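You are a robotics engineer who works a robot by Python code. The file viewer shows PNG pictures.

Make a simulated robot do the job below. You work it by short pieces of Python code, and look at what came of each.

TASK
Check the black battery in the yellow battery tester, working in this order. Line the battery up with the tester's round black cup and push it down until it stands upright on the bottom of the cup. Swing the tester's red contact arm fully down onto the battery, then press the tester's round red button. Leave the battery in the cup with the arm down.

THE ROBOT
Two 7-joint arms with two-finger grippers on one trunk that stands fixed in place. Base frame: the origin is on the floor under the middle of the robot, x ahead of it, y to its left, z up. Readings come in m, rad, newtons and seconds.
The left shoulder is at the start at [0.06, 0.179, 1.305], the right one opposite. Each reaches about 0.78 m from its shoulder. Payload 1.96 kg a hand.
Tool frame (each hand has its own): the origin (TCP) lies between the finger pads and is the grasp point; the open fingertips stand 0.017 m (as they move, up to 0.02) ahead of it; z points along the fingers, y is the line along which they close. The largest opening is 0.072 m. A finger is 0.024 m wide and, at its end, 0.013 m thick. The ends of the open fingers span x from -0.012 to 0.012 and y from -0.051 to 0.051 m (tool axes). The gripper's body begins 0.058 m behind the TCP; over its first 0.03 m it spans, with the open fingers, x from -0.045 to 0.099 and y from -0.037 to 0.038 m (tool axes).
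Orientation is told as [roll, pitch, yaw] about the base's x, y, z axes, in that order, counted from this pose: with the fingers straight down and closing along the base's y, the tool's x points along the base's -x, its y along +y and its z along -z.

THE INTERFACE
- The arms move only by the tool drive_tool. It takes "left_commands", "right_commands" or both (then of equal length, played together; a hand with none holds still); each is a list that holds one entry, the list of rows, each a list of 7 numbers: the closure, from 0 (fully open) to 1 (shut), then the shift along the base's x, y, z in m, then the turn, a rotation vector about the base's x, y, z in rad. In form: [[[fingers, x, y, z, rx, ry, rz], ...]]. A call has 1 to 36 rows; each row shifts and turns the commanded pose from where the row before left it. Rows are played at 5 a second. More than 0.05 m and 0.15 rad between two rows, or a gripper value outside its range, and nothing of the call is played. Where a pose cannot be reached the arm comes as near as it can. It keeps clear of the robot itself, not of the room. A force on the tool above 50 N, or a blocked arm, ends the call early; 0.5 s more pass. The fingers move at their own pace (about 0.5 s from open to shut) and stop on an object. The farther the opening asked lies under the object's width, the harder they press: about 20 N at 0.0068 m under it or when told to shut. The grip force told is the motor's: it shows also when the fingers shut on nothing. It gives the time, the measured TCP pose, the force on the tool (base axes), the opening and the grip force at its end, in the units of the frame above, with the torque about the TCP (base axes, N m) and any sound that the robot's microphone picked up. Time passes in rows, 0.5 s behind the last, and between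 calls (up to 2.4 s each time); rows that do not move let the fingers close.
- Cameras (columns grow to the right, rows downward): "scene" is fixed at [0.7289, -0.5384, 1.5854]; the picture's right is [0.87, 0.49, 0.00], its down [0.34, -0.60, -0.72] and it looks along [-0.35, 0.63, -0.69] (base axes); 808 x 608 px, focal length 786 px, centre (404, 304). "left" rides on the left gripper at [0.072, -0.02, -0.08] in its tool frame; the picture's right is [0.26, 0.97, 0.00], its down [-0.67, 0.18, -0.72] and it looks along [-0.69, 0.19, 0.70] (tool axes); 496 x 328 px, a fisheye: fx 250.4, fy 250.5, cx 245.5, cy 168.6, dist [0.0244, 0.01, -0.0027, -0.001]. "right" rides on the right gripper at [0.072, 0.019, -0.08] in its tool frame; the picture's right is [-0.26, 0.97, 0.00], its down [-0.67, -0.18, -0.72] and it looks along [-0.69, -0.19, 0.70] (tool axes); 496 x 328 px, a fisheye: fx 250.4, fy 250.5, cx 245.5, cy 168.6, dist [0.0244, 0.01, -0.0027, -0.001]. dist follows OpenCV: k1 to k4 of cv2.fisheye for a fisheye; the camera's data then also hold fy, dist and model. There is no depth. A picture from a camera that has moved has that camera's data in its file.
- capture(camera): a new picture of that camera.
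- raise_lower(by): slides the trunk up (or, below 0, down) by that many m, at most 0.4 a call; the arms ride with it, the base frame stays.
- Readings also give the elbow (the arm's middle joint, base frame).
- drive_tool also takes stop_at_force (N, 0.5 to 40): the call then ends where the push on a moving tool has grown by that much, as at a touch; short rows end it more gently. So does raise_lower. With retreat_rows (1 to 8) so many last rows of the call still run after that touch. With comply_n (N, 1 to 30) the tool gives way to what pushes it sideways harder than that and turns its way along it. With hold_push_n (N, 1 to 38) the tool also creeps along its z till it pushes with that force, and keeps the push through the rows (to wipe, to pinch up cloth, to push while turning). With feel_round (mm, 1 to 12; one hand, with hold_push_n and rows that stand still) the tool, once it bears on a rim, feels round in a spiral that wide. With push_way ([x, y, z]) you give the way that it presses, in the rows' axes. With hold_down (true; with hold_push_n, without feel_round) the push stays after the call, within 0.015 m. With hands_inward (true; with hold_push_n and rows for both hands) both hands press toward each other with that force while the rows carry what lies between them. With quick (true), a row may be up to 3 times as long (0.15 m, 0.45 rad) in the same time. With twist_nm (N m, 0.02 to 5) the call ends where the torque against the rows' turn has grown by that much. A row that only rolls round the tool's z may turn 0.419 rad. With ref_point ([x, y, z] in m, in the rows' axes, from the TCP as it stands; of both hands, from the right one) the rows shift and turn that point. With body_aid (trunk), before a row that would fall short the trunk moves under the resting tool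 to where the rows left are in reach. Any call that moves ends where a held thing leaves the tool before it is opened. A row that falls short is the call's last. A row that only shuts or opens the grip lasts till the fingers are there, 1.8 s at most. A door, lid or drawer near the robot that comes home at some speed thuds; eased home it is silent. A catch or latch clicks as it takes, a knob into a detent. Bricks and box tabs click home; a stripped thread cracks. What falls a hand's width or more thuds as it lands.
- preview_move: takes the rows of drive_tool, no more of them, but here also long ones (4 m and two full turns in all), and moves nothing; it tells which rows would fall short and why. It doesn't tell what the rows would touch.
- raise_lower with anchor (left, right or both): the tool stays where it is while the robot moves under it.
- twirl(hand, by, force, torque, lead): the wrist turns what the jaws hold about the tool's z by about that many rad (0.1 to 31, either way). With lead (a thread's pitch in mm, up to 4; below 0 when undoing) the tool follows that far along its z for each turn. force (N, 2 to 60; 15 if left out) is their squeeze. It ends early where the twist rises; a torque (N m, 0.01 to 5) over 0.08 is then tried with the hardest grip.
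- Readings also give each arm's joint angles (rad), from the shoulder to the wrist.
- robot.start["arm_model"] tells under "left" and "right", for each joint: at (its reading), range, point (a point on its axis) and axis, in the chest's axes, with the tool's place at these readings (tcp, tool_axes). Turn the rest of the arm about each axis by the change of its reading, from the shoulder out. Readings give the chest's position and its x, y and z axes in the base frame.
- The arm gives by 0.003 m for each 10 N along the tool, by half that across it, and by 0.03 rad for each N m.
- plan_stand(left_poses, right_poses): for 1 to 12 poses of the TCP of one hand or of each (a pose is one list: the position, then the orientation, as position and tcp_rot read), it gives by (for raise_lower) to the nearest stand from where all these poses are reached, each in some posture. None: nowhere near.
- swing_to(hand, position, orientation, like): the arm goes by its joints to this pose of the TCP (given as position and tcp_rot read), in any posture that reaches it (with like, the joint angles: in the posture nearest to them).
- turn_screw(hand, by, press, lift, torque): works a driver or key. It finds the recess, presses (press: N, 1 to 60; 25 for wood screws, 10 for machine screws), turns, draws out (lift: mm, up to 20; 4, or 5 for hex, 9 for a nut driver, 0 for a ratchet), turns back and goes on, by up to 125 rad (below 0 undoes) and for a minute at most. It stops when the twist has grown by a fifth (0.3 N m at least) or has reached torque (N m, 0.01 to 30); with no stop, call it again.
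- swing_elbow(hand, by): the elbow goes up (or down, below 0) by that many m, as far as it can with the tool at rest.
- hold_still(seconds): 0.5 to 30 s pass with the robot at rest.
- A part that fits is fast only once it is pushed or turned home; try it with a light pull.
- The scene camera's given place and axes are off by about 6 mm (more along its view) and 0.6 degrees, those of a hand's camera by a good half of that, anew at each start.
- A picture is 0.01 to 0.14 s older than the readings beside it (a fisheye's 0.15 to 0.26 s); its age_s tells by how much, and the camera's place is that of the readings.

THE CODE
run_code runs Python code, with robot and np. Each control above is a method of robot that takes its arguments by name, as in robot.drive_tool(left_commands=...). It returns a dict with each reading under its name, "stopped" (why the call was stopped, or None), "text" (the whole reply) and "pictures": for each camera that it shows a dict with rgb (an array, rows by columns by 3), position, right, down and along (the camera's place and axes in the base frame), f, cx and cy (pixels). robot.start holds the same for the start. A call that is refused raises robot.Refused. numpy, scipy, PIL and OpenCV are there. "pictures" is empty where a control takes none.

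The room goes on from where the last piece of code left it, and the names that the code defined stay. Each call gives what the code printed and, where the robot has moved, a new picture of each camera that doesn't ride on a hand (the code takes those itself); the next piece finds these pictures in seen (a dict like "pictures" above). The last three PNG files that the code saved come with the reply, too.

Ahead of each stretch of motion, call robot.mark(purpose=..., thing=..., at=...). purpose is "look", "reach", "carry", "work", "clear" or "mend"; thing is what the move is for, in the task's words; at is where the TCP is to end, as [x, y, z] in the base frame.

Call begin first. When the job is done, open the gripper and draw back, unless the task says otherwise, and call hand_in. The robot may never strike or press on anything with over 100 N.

Request:
begin()

```text
The code runs in /workdir/runs/start0.
time: 0.0
left_position: [0.3915, 0.0922, 1.227]
left_tcp_rot: [0.0, 0.001, 0.001]
left_ft_force: [-0.4, -0.2, -0.4]
left_wrist_torque: [0.02, 0.0, 0.01]
left_width: 0.0719
left_gripper_force: 0.1
left_joint angles: [-0.209, 0.119, 0.047, 2.072, -0.007, 0.951, 0.26]
left_elbow: [0.1226, 0.1662, 1.5688]
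right_position: [0.3649, -0.2347, 1.229]
right_tcp_rot: [0.001, 0.001, -0.002]
right_ft_force: [-0.7, 0.8, 0.6]
right_wrist_torque: [-0.02, -0.02, -0.02]
right_width: 0.0719
right_gripper_force: 0.0
right_joint angles: [-0.103, 0.003, -0.284, 2.197, 0.002, 0.941, -0.182]
right_elbow: [0.0934, -0.1841, 1.5727]
trunk travel left (down, up): [-0.85, 0.14]
chest position: [0.0014, -0.0, 1.3043]
chest axes: [[1.0, -0.0004, -0.0012], [0.0004, 1.0, 0.0003], [0.0012, -0.0003, 1.0]]
at 0 s; pictures: scene
```

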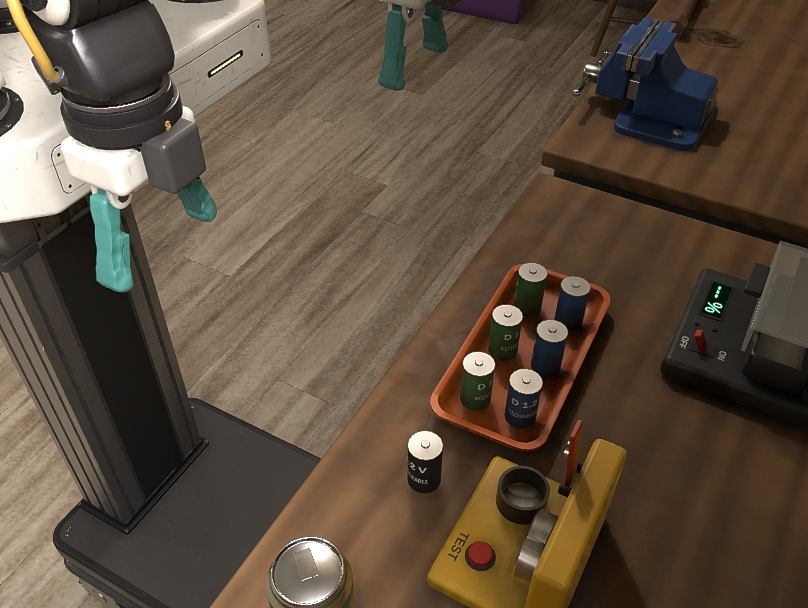

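```python
from PIL import Image
import cv2
print(robot.start.keys())
print(robot.start["arm_model"])
P={}
for c in ["scene","left","right"]:
    r=robot.capture(camera=c)
    p=r["pictures"][c]; P[c]=p
    print(c,{k:v for k,v in p.items() if k!="rgb"})
Image.fromarray(P["scene"]["rgb"][380:608,380:680]).resize((1200,912),Image.LANCZOS).save("a.png")
Image.fromarray(P["left"]["rgb"]).resize((992,656),Image.LANCZOS).save("b.png")
Image.fromarray(P["right"]["rgb"]).resize((992,656),Image.LANCZOS).save("c.png")
```

```text
dict_keys(['stopped', 'text', 'time', 'left_position', 'left_tcp_rot', 'left_ft_force', 'left_wrist_torque', 'left_width', 'left_gripper_force', 'left_joint angles', 'left_elbow', 'right_position', 'right_tcp_rot', 'right_ft_force', 'right_wrist_torque', 'right_width', 'right_gripper_force', 'right_joint angles', 'right_elbow', 'trunk travel left (down, up)', 'chest position', 'chest axes', 'pictures', 'arm_model'])
{'left': {'at': [-0.20892, 0.11833, 0.0473, 2.07153, -0.00681, 0.95155, 0.2597], 'range': [[-2.25147, 2.25147], [-0.31416, 2.70526], [-2.56563, 2.56563], [0.03491, 2.56563], [-2.86234, 2.86234], [-2.00713, 0.95993], [-3.00197, 3.00197]], 'point': [[0.0586, 0.179, -0.0996], [0.0585, 0.179, 0.0004], [0.0678, 0.177, 0.0808], [0.1226, 0.1638, 0.2644], [0.2209, 0.1379, 0.2346], [0.3886, 0.0933, 0.1113], [0.3887, 0.0932, 0.0413]], 'axis': [[-0.0012, 0.0003, 1.0], [0.2075, 0.9782, -0.0001], [-0.1144, 0.0242, -0.9931], [0.2531, 0.9674, -0.0056], [-0.7878, 0.2095, 0.5793], [0.257, 0.9664, 0.0], [-0.0014, 0.0004, 1.0]], 'slides': [False, False, False, False, False, False, False], 'tcp': [0.3889, 0.0932, -0.0767], 'tool_axes': [[-1.0, 0.0002, -0.0014], [0.0002, 1.0, -0.0004], [0.0014, -0.0004, -1.0]]}, 'right': {'at': [-0.10367, 0.00419, -0.28519, 2.19737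, 0.00175, 0.94021, -0.18186], 'range': [[-2.25147, 2.25147], [-0.31416, 2.70526], [-2.56563, 2.56563], [0.03491, 2.56563], [-2.86234, 2.86234], [-2.00713, 0.95993], [-3.00197, 3.00197]], 'point': [[0.0586, -0.1781, -0.0995], [0.0585, -0.1781, 0.0005], [0.0587, -0.178, 0.0815], [0.0933, -0.1841, 0.2704], [0.1929, -0.2025, 0.2393], [0.3622, -0.2337, 0.114], [0.3623, -0.2337, 0.044]], 'axis': [[0.0012, -0.0003, -1.0], [-0.1036, 0.9946, -0.0005], [0.003, 0.0008, 1.0], [0.1805, 0.9836, -0.0013], [0.795, -0.1466, -0.5887], [0.1815, 0.9834, 0.0001], [0.0012, -0.0001, -1.0]], 'slides': [False, False, False, False, False, False, False], 'tcp': [0.3624, -0.2337, -0.074], 'tool_axes': [[-1.0, 0.0006, -0.0012], [0.0006, 1.0, -0.0001], [0.0012, -0.0001, -1.0]]}}
scene {'position': array([ 0.7289, -0.5384,  1.5854]), 'right': array([0.8716, 0.4901, 0.    ]), 'down': array([ 0.3401, -0.6049, -0.72  ]), 'along': array([-0.3529,  0.6276, -0.6939]), 'f': 786.3, 'cx': 404.0, 'cy': 304.0, 'age_s': 0.016}
left {'position': array([0.3207, 0.0725, 1.307 ]), 'right': array([-0.2615,  0.9652,  0.0012]), 'down': array([0.6757, 0.1822, 0.7143]), 'along': array([ 0.6892,  0.1876, -0.6999]), 'f': 250.4, 'cx': 245.5, 'cy': 168.6, 'fy': 250.5, 'dist': array([ 0.0244,  0.01  , -0.0027, -0.001 ]), 'model': 'fisheye', 'age_s': 0.226}
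right {'position': array([ 0.2933, -0.215 ,  1.3098]), 'right': array([0.264 , 0.9645, 0.0012]), 'down': array([ 0.6753, -0.1857,  0.7138]), 'along': array([ 0.6887, -0.1877, -0.7004]), 'f': 250.4, 'cx': 245.5, 'cy': 168.6, 'fy': 250.5, 'dist': array([ 0.0244,  0.01  , -0.0027, -0.001 ]), 'model': 'fisheye', 'age_s': 0.222}
at 0 s; pictures: a.png, b.png, c.png
```

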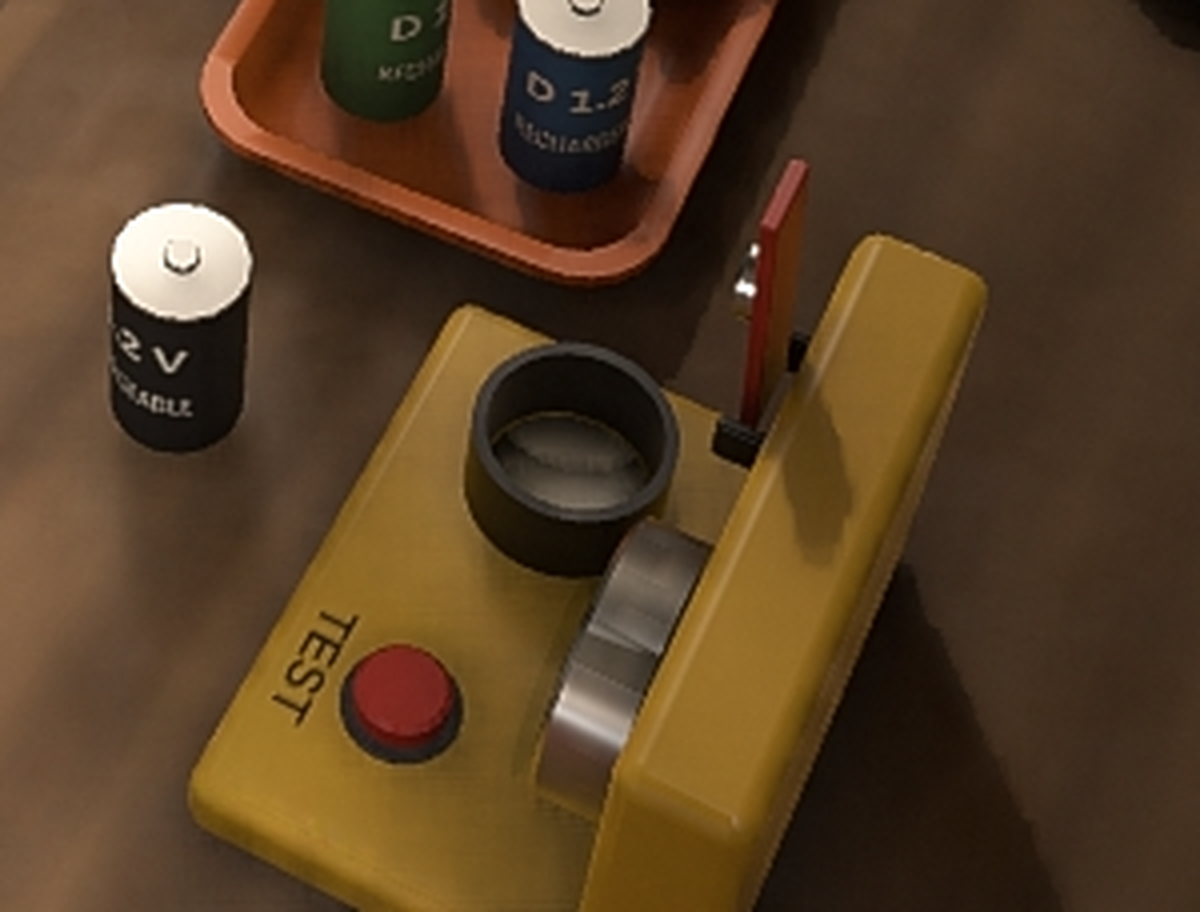

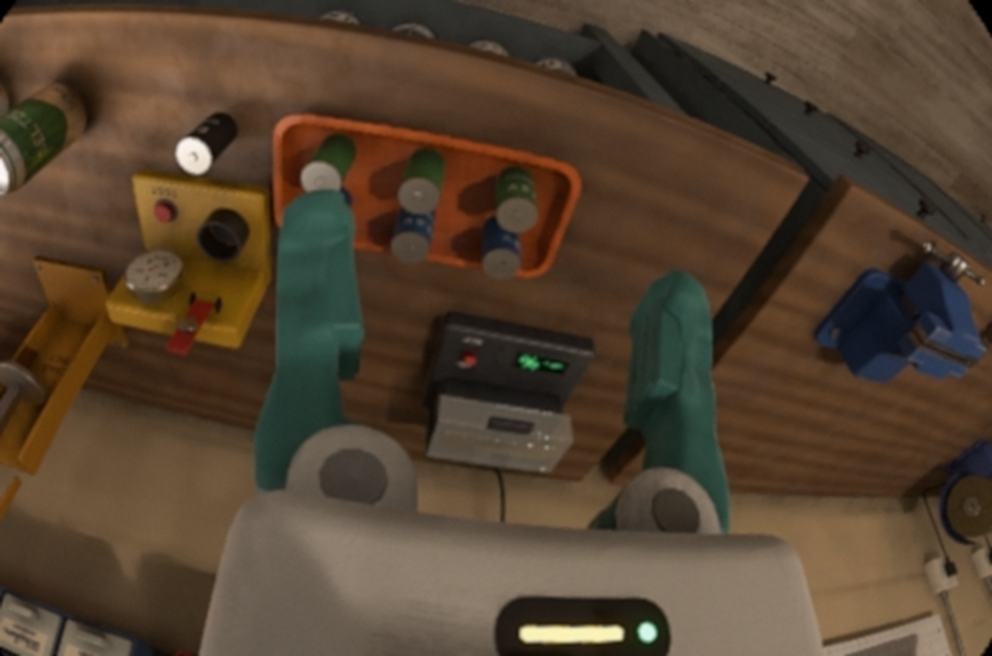

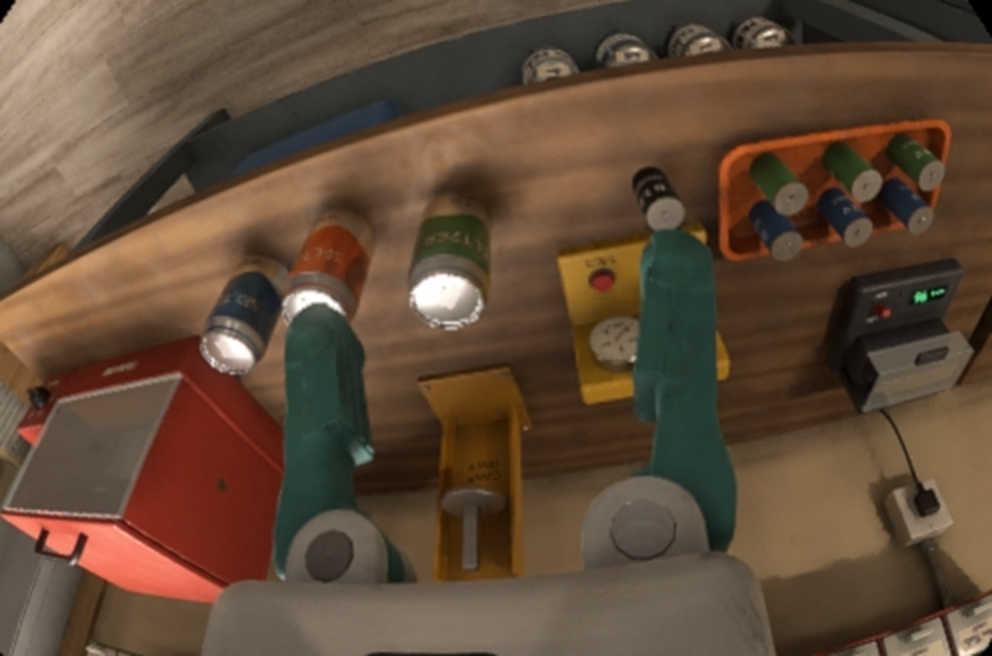

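```python
from PIL import ImageDraw
def crop(p,box,s,name,grid=10):
    x0,y0,x1,y1=box
    im=Image.fromarray(p["rgb"][y0:y1,x0:x1]).resize(((x1-x0)*s,(y1-y0)*s),Image.BICUBIC)
    d=ImageDraw.Draw(im)
    if grid:
        for x in range((x0//grid+1)*grid,x1,grid):
            X=(x-x0+0.5)*s; d.line([(X,0),(X,8)],fill=(0,255,255)); d.text((X+2,8),str(x),fill=(0,255,255))
        for y in range((y0//grid+1)*grid,y1,grid):
            Y=(y-y0+0.5)*s; d.line([(0,Y),(8,Y)],fill=(0,255,255)); d.text((10,Y-5),str(y),fill=(0,255,255))
    im.save(name); return im
def ray(p,u,v):
    if p.get("model")=="fisheye":
        K=np.array([[p["f"],0,p["cx"]],[0,p["fy"],p["cy"]],[0,0,1]])
        x,y=cv2.fisheye.undistortPoints(np.array([[[u,v]]],float),K,np.array(p["dist"],float))[0,0]
    else:
        x=(u-p["cx"])/p["f"]; y=(v-p["cy"])/p["f"]
    d=x*np.array(p["right"])+y*np.array(p["down"])+np.array(p["along"])
    return np.array(p["position"]),d/np.linalg.norm(d)
def proj(p,X):
    X=np.atleast_2d(np.array(X,float))-p["position"]
    c=np.stack([X@p["right"],X@p["down"],X@p["along"]],1)
    if p.get("model")=="fisheye":
        r=np.hypot(c[:,0],c[:,1]); th=np.arctan2(r,c[:,2]); k=p["dist"]
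        td=th*(1+k[0]*th**2+k[1]*th**4+k[2]*th**6+k[3]*th**8)
        return np.stack([p["cx"]+p["f"]*td*c[:,0]/r,p["cy"]+p["fy"]*td*c[:,1]/r],1)
    return np.stack([p["cx"]+p["f"]*c[:,0]/c[:,2],p["cy"]+p["f"]*c[:,1]/c[:,2]],1)
def tri(obs):
    A=np.zeros((3,3));b=np.zeros(3);R=[]
    for p,u,v in obs:
        o,d=ray(p,u,v);M=np.eye(3)-np.outer(d,d);A+=M;b+=M@o;R.append((o,M))
    X=np.linalg.solve(A,b)
    return X,[round(float(np.linalg.norm(M@(X-o))),4) for o,M in R]
def onz(p,u,v,z):
    o,d=ray(p,u,v);return o+d*(z-o[2])/d[2]
crop(P["scene"],(395,410,645,608),5,"a.png")
crop(P["left"],(45,45,155,185),8,"b.png")
crop(P["right"],(265,70,395,210),8,"c.png")
```

```text
at 0 s; pictures: a.png, b.png, c.png
```

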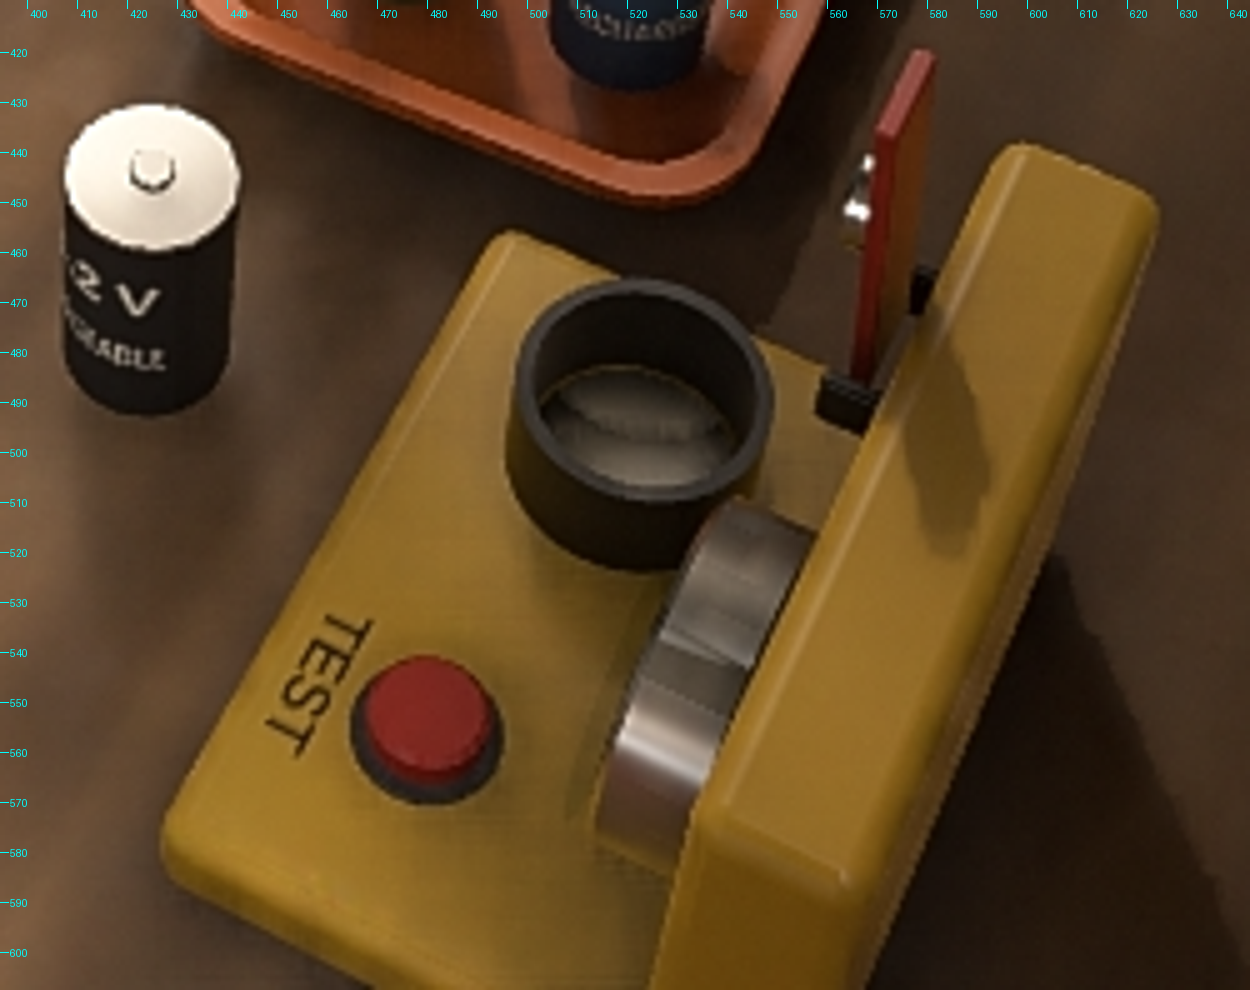

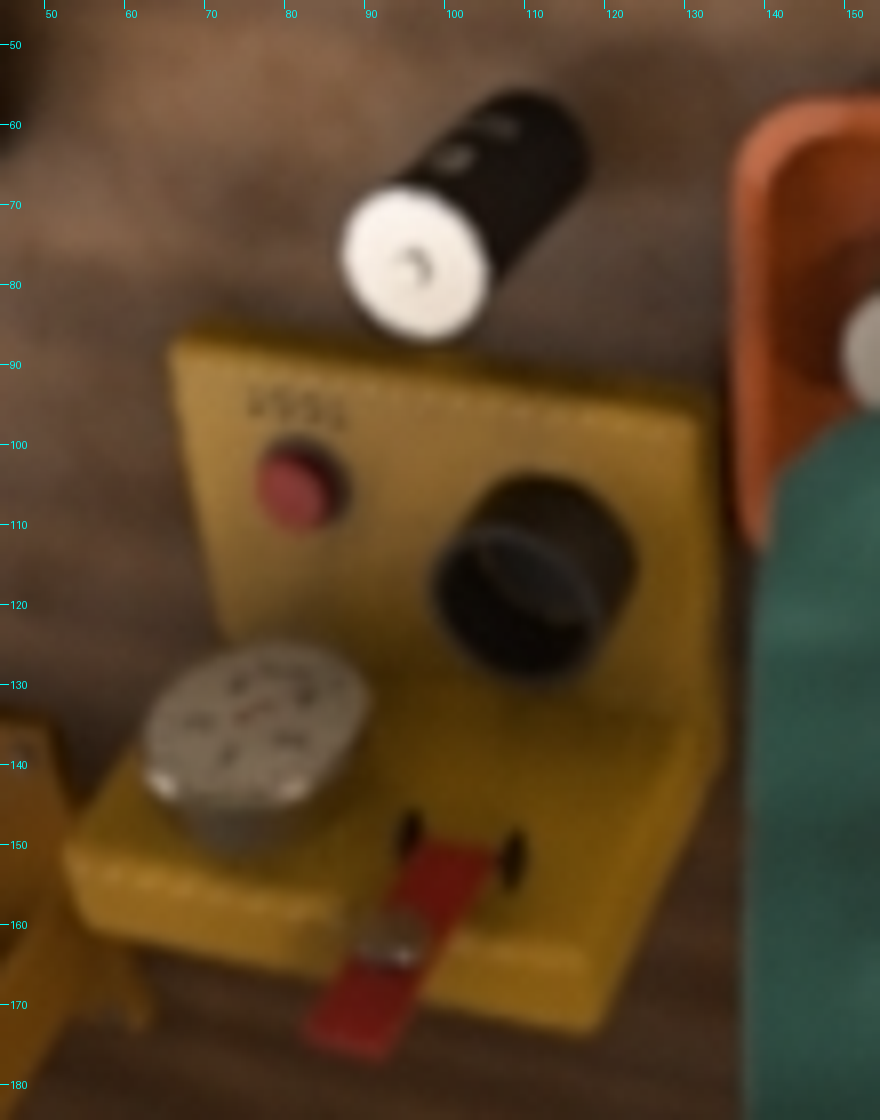

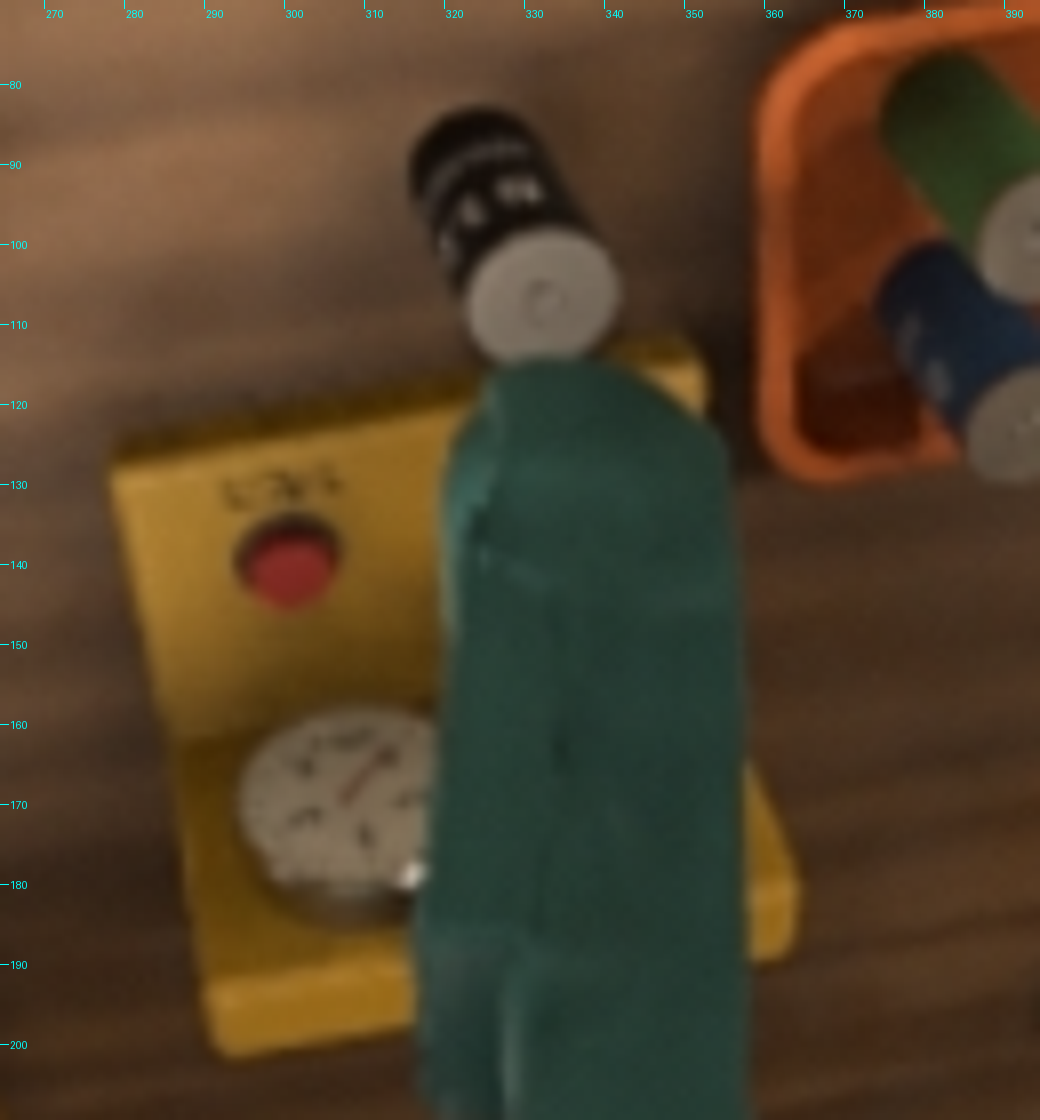

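```python
S=lambda X,Y:(P["scene"],395+X/5-.5,410+Y/5-.5)
L=lambda X,Y:(P["left"],45+X/8-.5,45+Y/8-.5)
R=lambda X,Y:(P["right"],265+X/8-.5,70+Y/8-.5)
pts={
"bat top":[S(152,177),L(415,263),R(543,298)],
"bat top LR":[L(415,263),R(543,298)],
"button":[S(427,713),L(293,492),R(290,573)],
"button LR":[L(293,492),R(290,573)],
"cup rim":[S(644,389),L(516,608)],
"arm tip near":[S(880,133),L(305,1040)],
"arm tip far":[S(920,50),L(380,1058)],
"hinge bracket -y":[S(830,382),L(408,835)],
"hinge bracket +y":[S(920,275),L(512,860)],
"base corner -y":[S(168,835),L(172,348),R(113,468)],
"base corner +y":[S(505,236),L(693,420),R(700,365)],
"wall top front -y":[S(705,815),L(68,855),R(207,990)],
"wall top back -y":[S(850,885),L(88,925),R(222,1055)],
"wall top front +y":[S(1008,150),L(583,958),R(797,885)],
"wall top back +y":[S(1155,200),L(595,1035),R(790,955)],
}
for k,o in pts.items():
    X,e=tri(o);print(k,X.round(4),e)
```

```text
bat top [ 0.527  -0.1296  0.9577] [0.0041, 0.0051, 0.0068]
bat top LR [ 0.5309 -0.1288  0.9544] [0.0055, 0.0055]
button [ 0.6156 -0.1898  0.9259] [0.003, 0.0053, 0.0067]
button LR [ 0.6197 -0.1898  0.9227] [0.0057, 0.0057]
cup rim [ 0.6233 -0.117   0.9389] [0.0007, 0.0007]
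arm tip near [ 0.6568 -0.1259  1.0527] [0.0009, 0.0009]
arm tip far [ 0.6565 -0.1068  1.0534] [0.0008, 0.0008]
hinge bracket -y [ 0.659  -0.13    0.9856] [0.0006, 0.0006]
hinge bracket +y [ 0.6637 -0.1019  0.9848] [0.0014, 0.0014]
base corner -y [ 0.5835 -0.228   0.9143] [0.0036, 0.0039, 0.0052]
base corner +y [ 0.5825 -0.0809  0.9168] [0.0033, 0.0052, 0.0069]
wall top front -y [ 0.6747 -0.2274  1.0052] [0.002, 0.0049, 0.0055]
wall top back -y [ 0.6987 -0.2276  1.0068] [0.002, 0.0052, 0.0059]
wall top front +y [ 0.6734 -0.0812  1.0066] [0.0027, 0.0055, 0.0068]
wall top back +y [ 0.6996 -0.0806  1.0077] [0.0021, 0.0058, 0.0068]
at 0 s; pictures: none, as the robot has not moved
```

```python
crop(P["scene"],(40,90,240,310),5,"a.png")
crop(P["scene"],(420,250,620,460),5,"b.png")
crop(P["scene"],(480,410,610,540),8,"c.png")
print(robot.plan_stand(right_poses=[[0.49,-0.13,1.02,0,-0.5,0],[0.527,-0.13,0.945,0,-0.5,0],[0.623,-0.117,1.0,0,-0.5,0],[0.623,-0.117,0.963,0,-0.5,0],[0.68,-0.117,1.05,0,-0.35,0],[0.68,-0.117,1.1,0,-0.35,0],[0.612,-0.19,0.94,0,-0.35,0]])["text"])
print(robot.preview_move(right_commands=[[[0,0.125,0.105,-0.21,0,-0.5,0],[0,0.037,0,-0.075,0,0,0],[0,0,0,0.06,0,0,0],[0,0.096,0.013,0,0,0,0],[0,0,0,-0.04,0,0,0]]])["text"])
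```

```text
by: None
every row is in reach
at 0 s; pictures: scene, a.png, b.png, c.png
```

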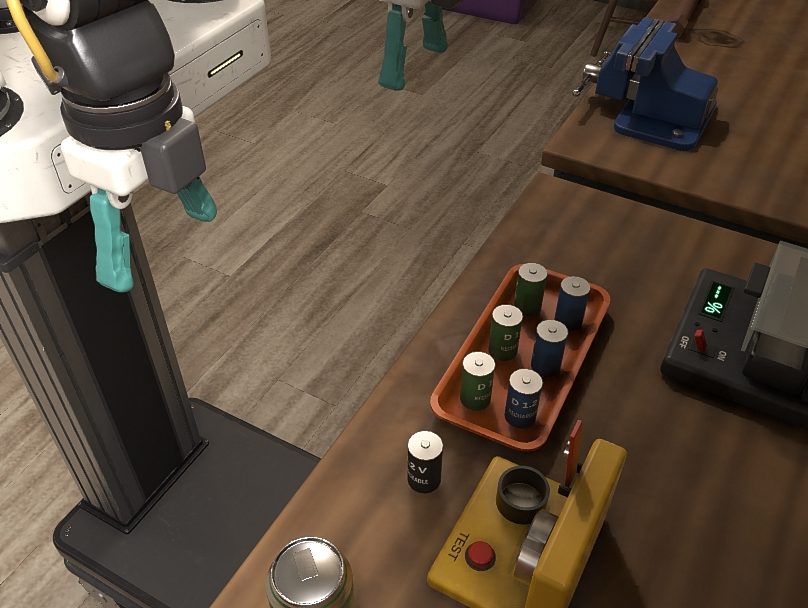

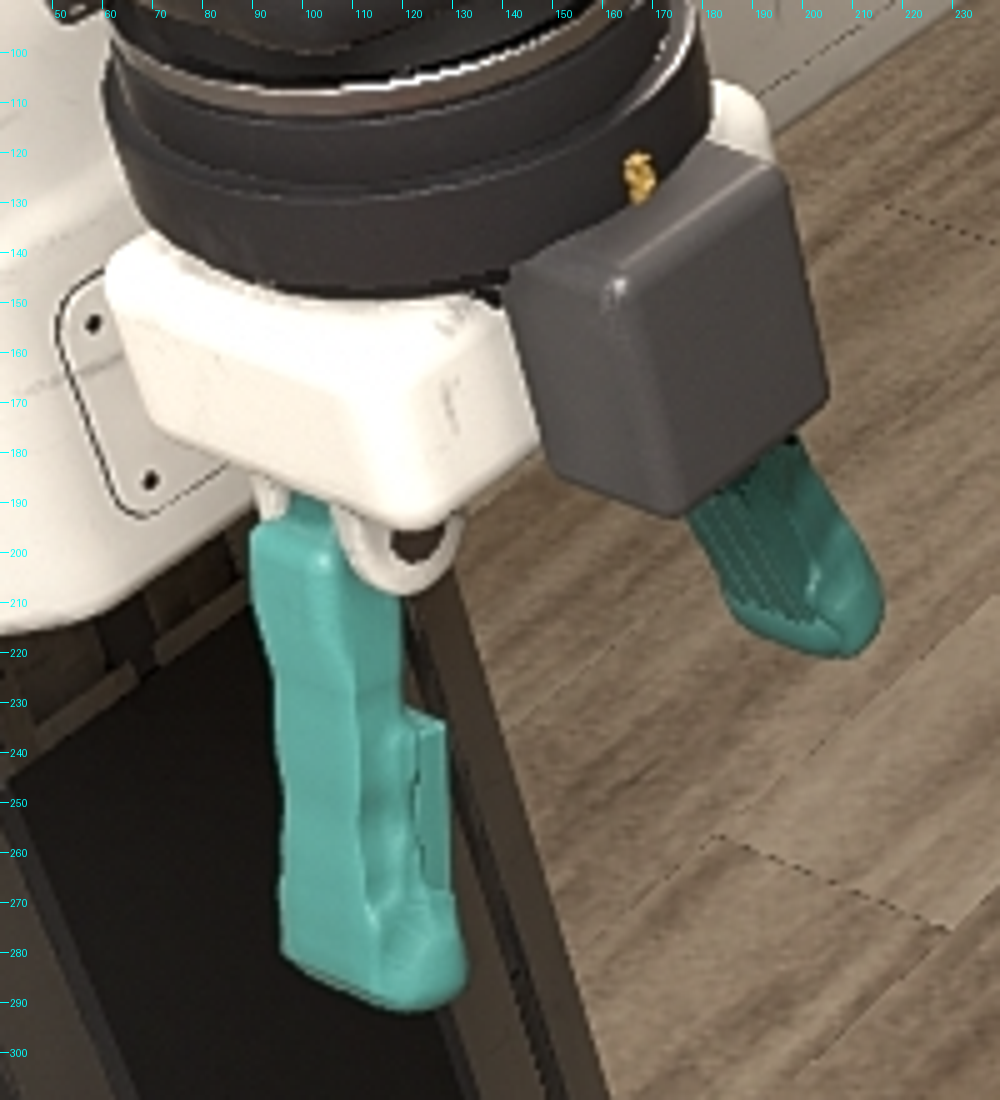

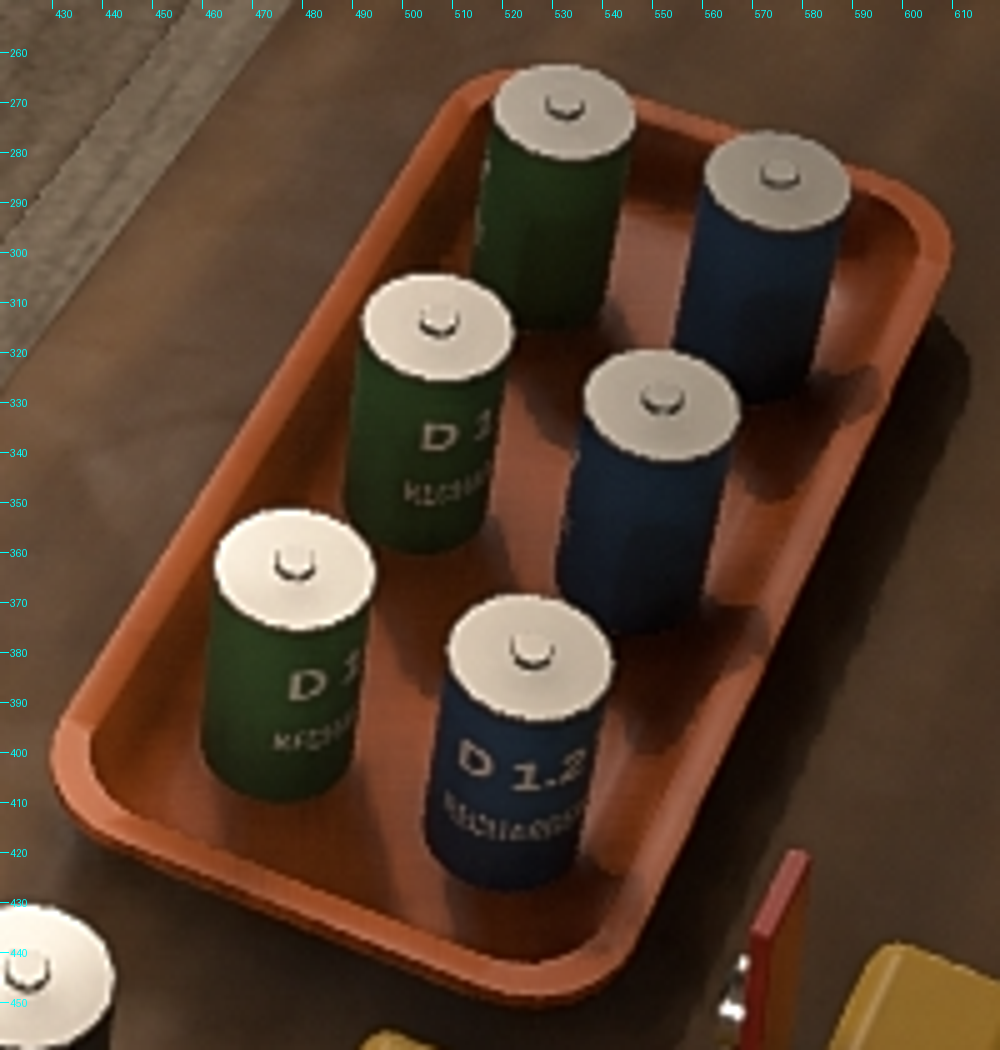

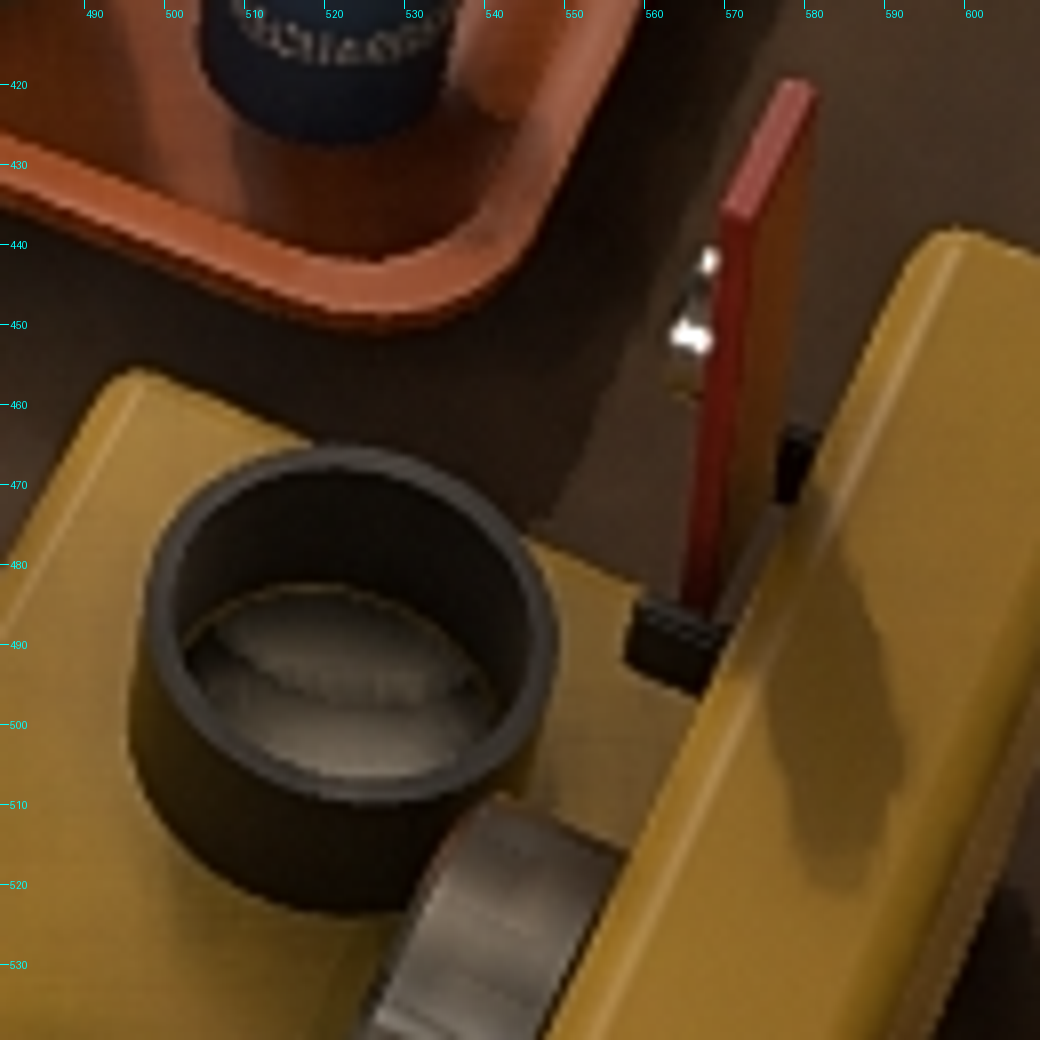

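```python
for pit in [-0.35,-0.45,-0.5,-0.6]:
    for pos in [[0.68,-0.117,1.05],[0.68,-0.117,1.09],[0.69,-0.117,1.04],[0.623,-0.117,0.963],[0.612,-0.19,0.94]]:
        r=robot.plan_stand(right_poses=[pos+[0,pit,0]])
        d=np.array(pos)-robot.start["right_position"]
        print(pit,pos,r["text"],"|",robot.preview_move(right_commands=[[[0,*map(float,d),0,pit,0]]])["text"][:200])
```

```text
-0.35 [0.68, -0.117, 1.05] by: None | every row is in reach
-0.35 [0.68, -0.117, 1.09] by: None | every row is in reach
-0.35 [0.69, -0.117, 1.04] by: None | every row is in reach
-0.35 [0.623, -0.117, 0.963] by: -0.1 | every row is in reach
-0.35 [0.612, -0.19, 0.94] by: -0.2 | every row is in reach
-0.45 [0.68, -0.117, 1.05] by: -0.1 | every row is in reach
-0.45 [0.68, -0.117, 1.09] by: 0.0 | every row is in reach
-0.45 [0.69, -0.117, 1.04] by: -0.1 | every row is in reach
-0.45 [0.623, -0.117, 0.963] by: -0.1 | every row is in reach
-0.45 [0.612, -0.19, 0.94] by: -0.2 | every row is in reach
-0.5 [0.68, -0.117, 1.05] by: -0.1 | every row is in reach
-0.5 [0.68, -0.117, 1.09] by: 0.0 | every row is in reach
-0.5 [0.69, -0.117, 1.04] by: -0.1 | every row is in reach
-0.5 [0.623, -0.117, 0.963] by: -0.2 | every row is in reach
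-0.5 [0.612, -0.19, 0.94] by: -0.1 | every row is in reach
-0.6 [0.68, -0.117, 1.05] by: -0.1 | every row is in reach
-0.6 [0.68, -0.117, 1.09] by: 0.0 | every row is in reach
-0.6 [0.69, -0.117, 1.04] by: -0.1 | every row is in reach
-0.6 [0.623, -0.117, 0.963] by: -0.1 | every row is in reach
-0.6 [0.612, -0.19, 0.94] by: -0.1 | every row is in reach
at 0 s; pictures: scene
```

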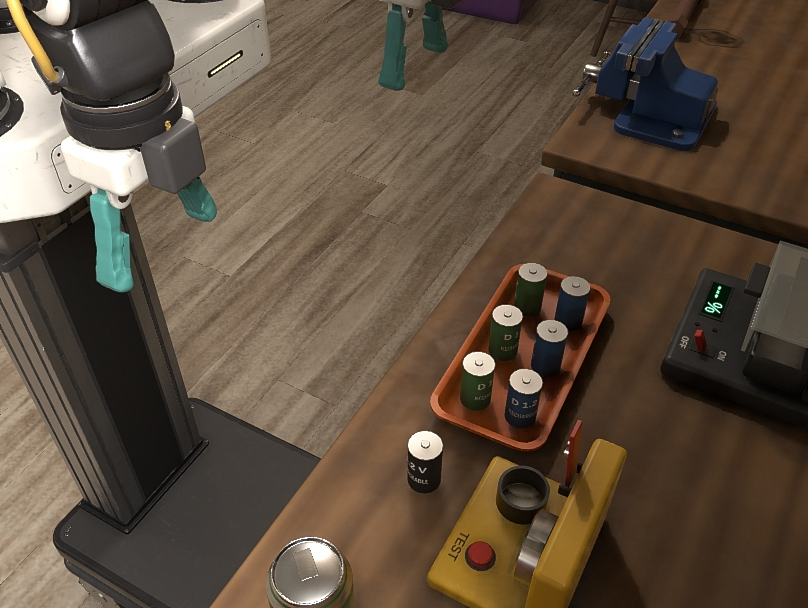

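```python
from scipy.spatial.transform import Rotation as Rot
from scipy.interpolate import CubicSpline, PchipInterpolator
print("can",tri([(P["scene"],308,567),(P["right"],223.5,149)]))
def ease(n):
    t=np.linspace(0,1,n+1); return 0.5-0.5*np.cos(np.pi*t)
def line(g,d,rv=(0,0,0),n=10,g0=None):
    s=ease(n);ds=np.diff(s)
    return [[float(g if g0 is None else g0+(g-g0)*s[i+1]),*map(float,np.array(d)*k),*map(float,np.array(rv)*k)] for i,k in enumerate(ds)]
def show(r):
    global last
    last=r
    print("stopped:",r["stopped"])
    print("\n".join(l for l in r["text"].split("\n") if not l.startswith("left")))
def snap():
    return {c:robot.capture(camera=c)["pictures"][c] for c in ["scene","left","right"]}
cmd=np.array(robot.start["right_position"])
tgt=np.array([0.488,-0.13,1.015])
robot.mark(purpose="reach",thing="black battery",at=[0.527,-0.13,0.945])
show(robot.drive_tool(right_commands=[line(0,tgt-cmd,(0,-0.5,0),n=12)]));cmd=tgt
P1=snap(); R1=last
Image.fromarray(P1["right"]["rgb"]).resize((1488,984),Image.BICUBIC).save("a.png")
print({k:v for k,v in P1["right"].items() if k!="rgb"})
```

```text
can (array([ 0.52282093, -0.31553782,  1.02344614]), [0.0035, 0.0035])
stopped: None
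time: 3.6
right_position: [0.488, -0.1281, 1.0181]
right_tcp_rot: [0.001, -0.502, 0.0]
right_ft_force: [-0.6, 0.1, -0.5]
right_wrist_torque: [0.01, -0.01, 0.01]
right_width: 0.0719
right_gripper_force: 0.0
right_joint angles: [-0.175, 0.78, -0.03, 2.063, 0.264, -0.206, -0.113]
right_elbow: [0.2705, -0.1438, 1.4732]
right joints allow a turn about the tool's z of: [5.236, -5.061]
trunk travel left (down, up): [-0.85, 0.14]
chest position: [0.003, -0.0003, 1.3056]
chest axes: [[1.0, 0.0, -0.0018], [0.0, 1.0, 0.0], [0.0018, 0.0, 1.0]]
{'position': array([ 0.3872, -0.1098,  1.0528]), 'right': array([0.2298, 0.9648, 0.128 ]), 'down': array([ 0.2482, -0.1853,  0.9508]), 'along': array([ 0.9411, -0.1867, -0.2821]), 'f': 250.4, 'cx': 245.5, 'cy': 168.6, 'fy': 250.5, 'dist': array([ 0.0244,  0.01  , -0.0027, -0.001 ]), 'model': 'fisheye', 'age_s': 0.238}
at 4 s; pictures: scene, a.png
```

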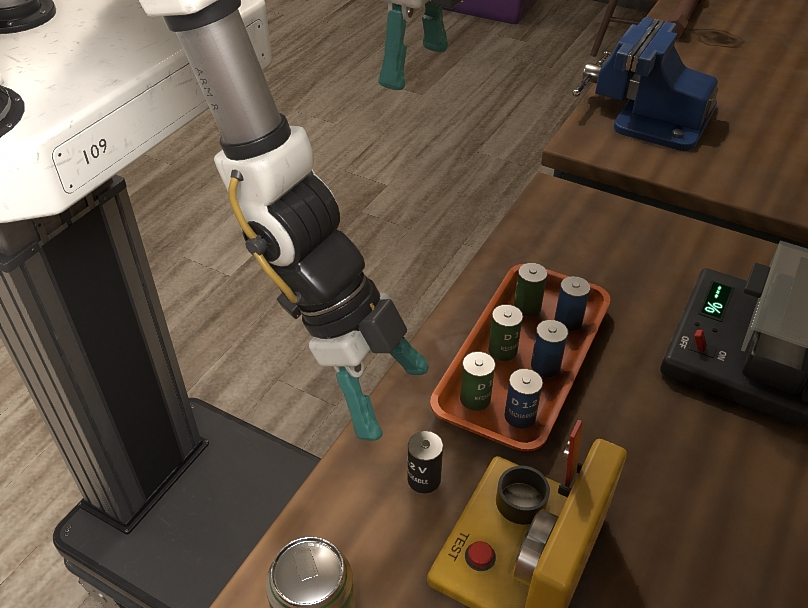

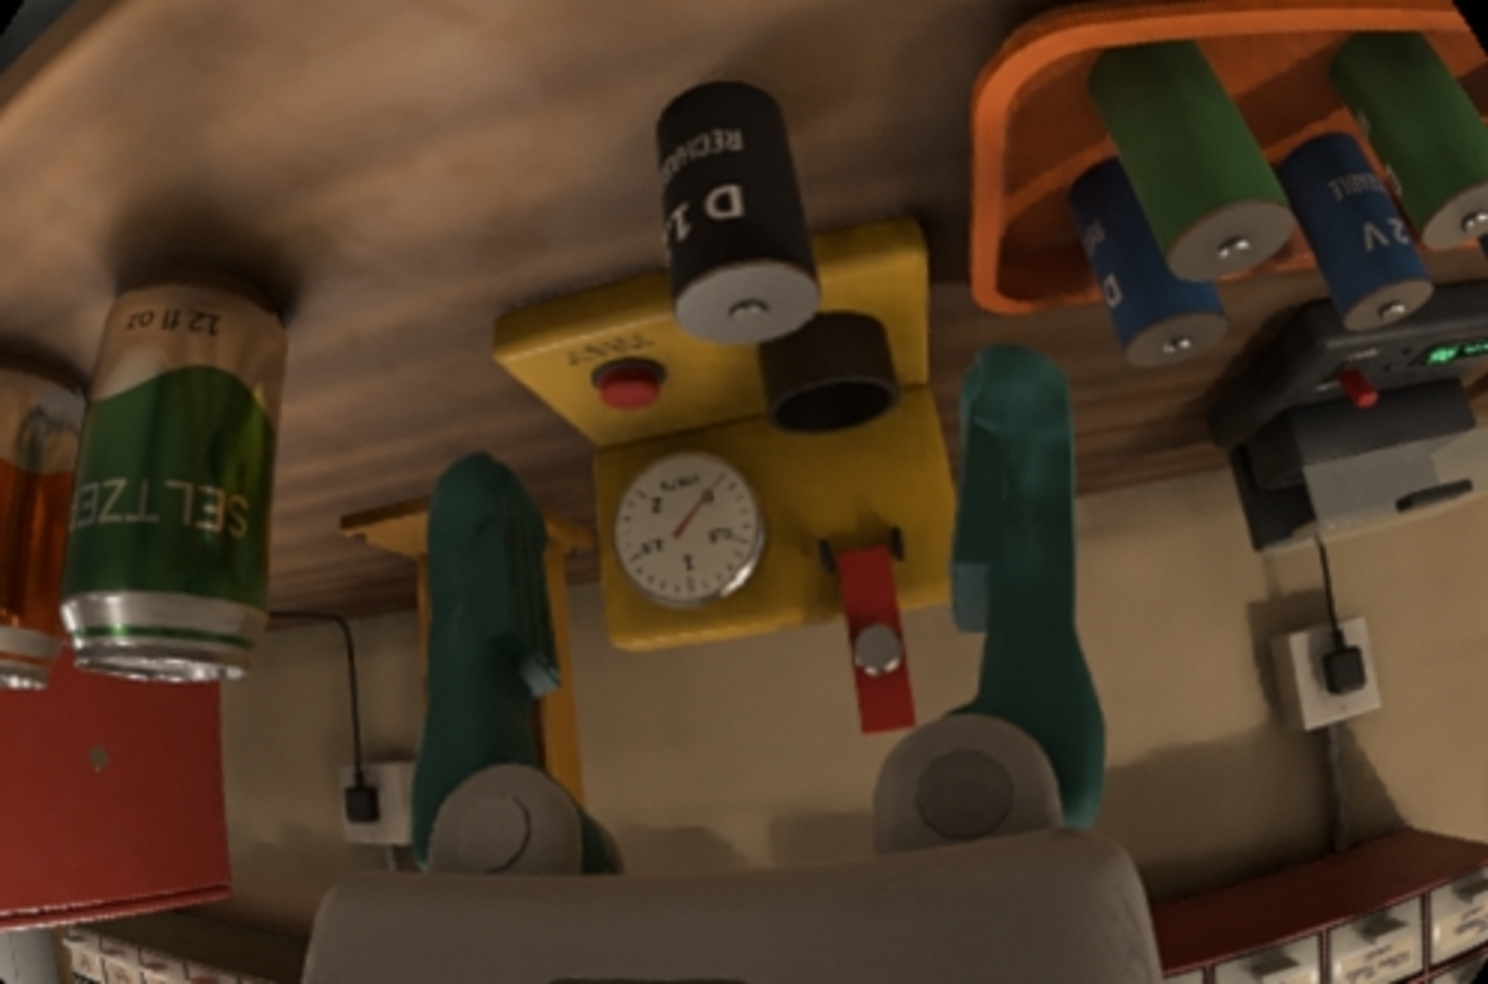

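```python
def bright(p,g=0.65):
    q=dict(p);q["rgb"]=(255*(p["rgb"]/255.)**g).astype(np.uint8);return q
crop(bright(P1["right"]),(155,20,335,250),5,"a.png")
crop(bright(P["left"]),(135,55,295,145),7,"b.png")
crop(bright(P["right"]),(350,55,490,145),8,"c.png")
```

```text
at 4 s; pictures: a.png, b.png, c.png
```

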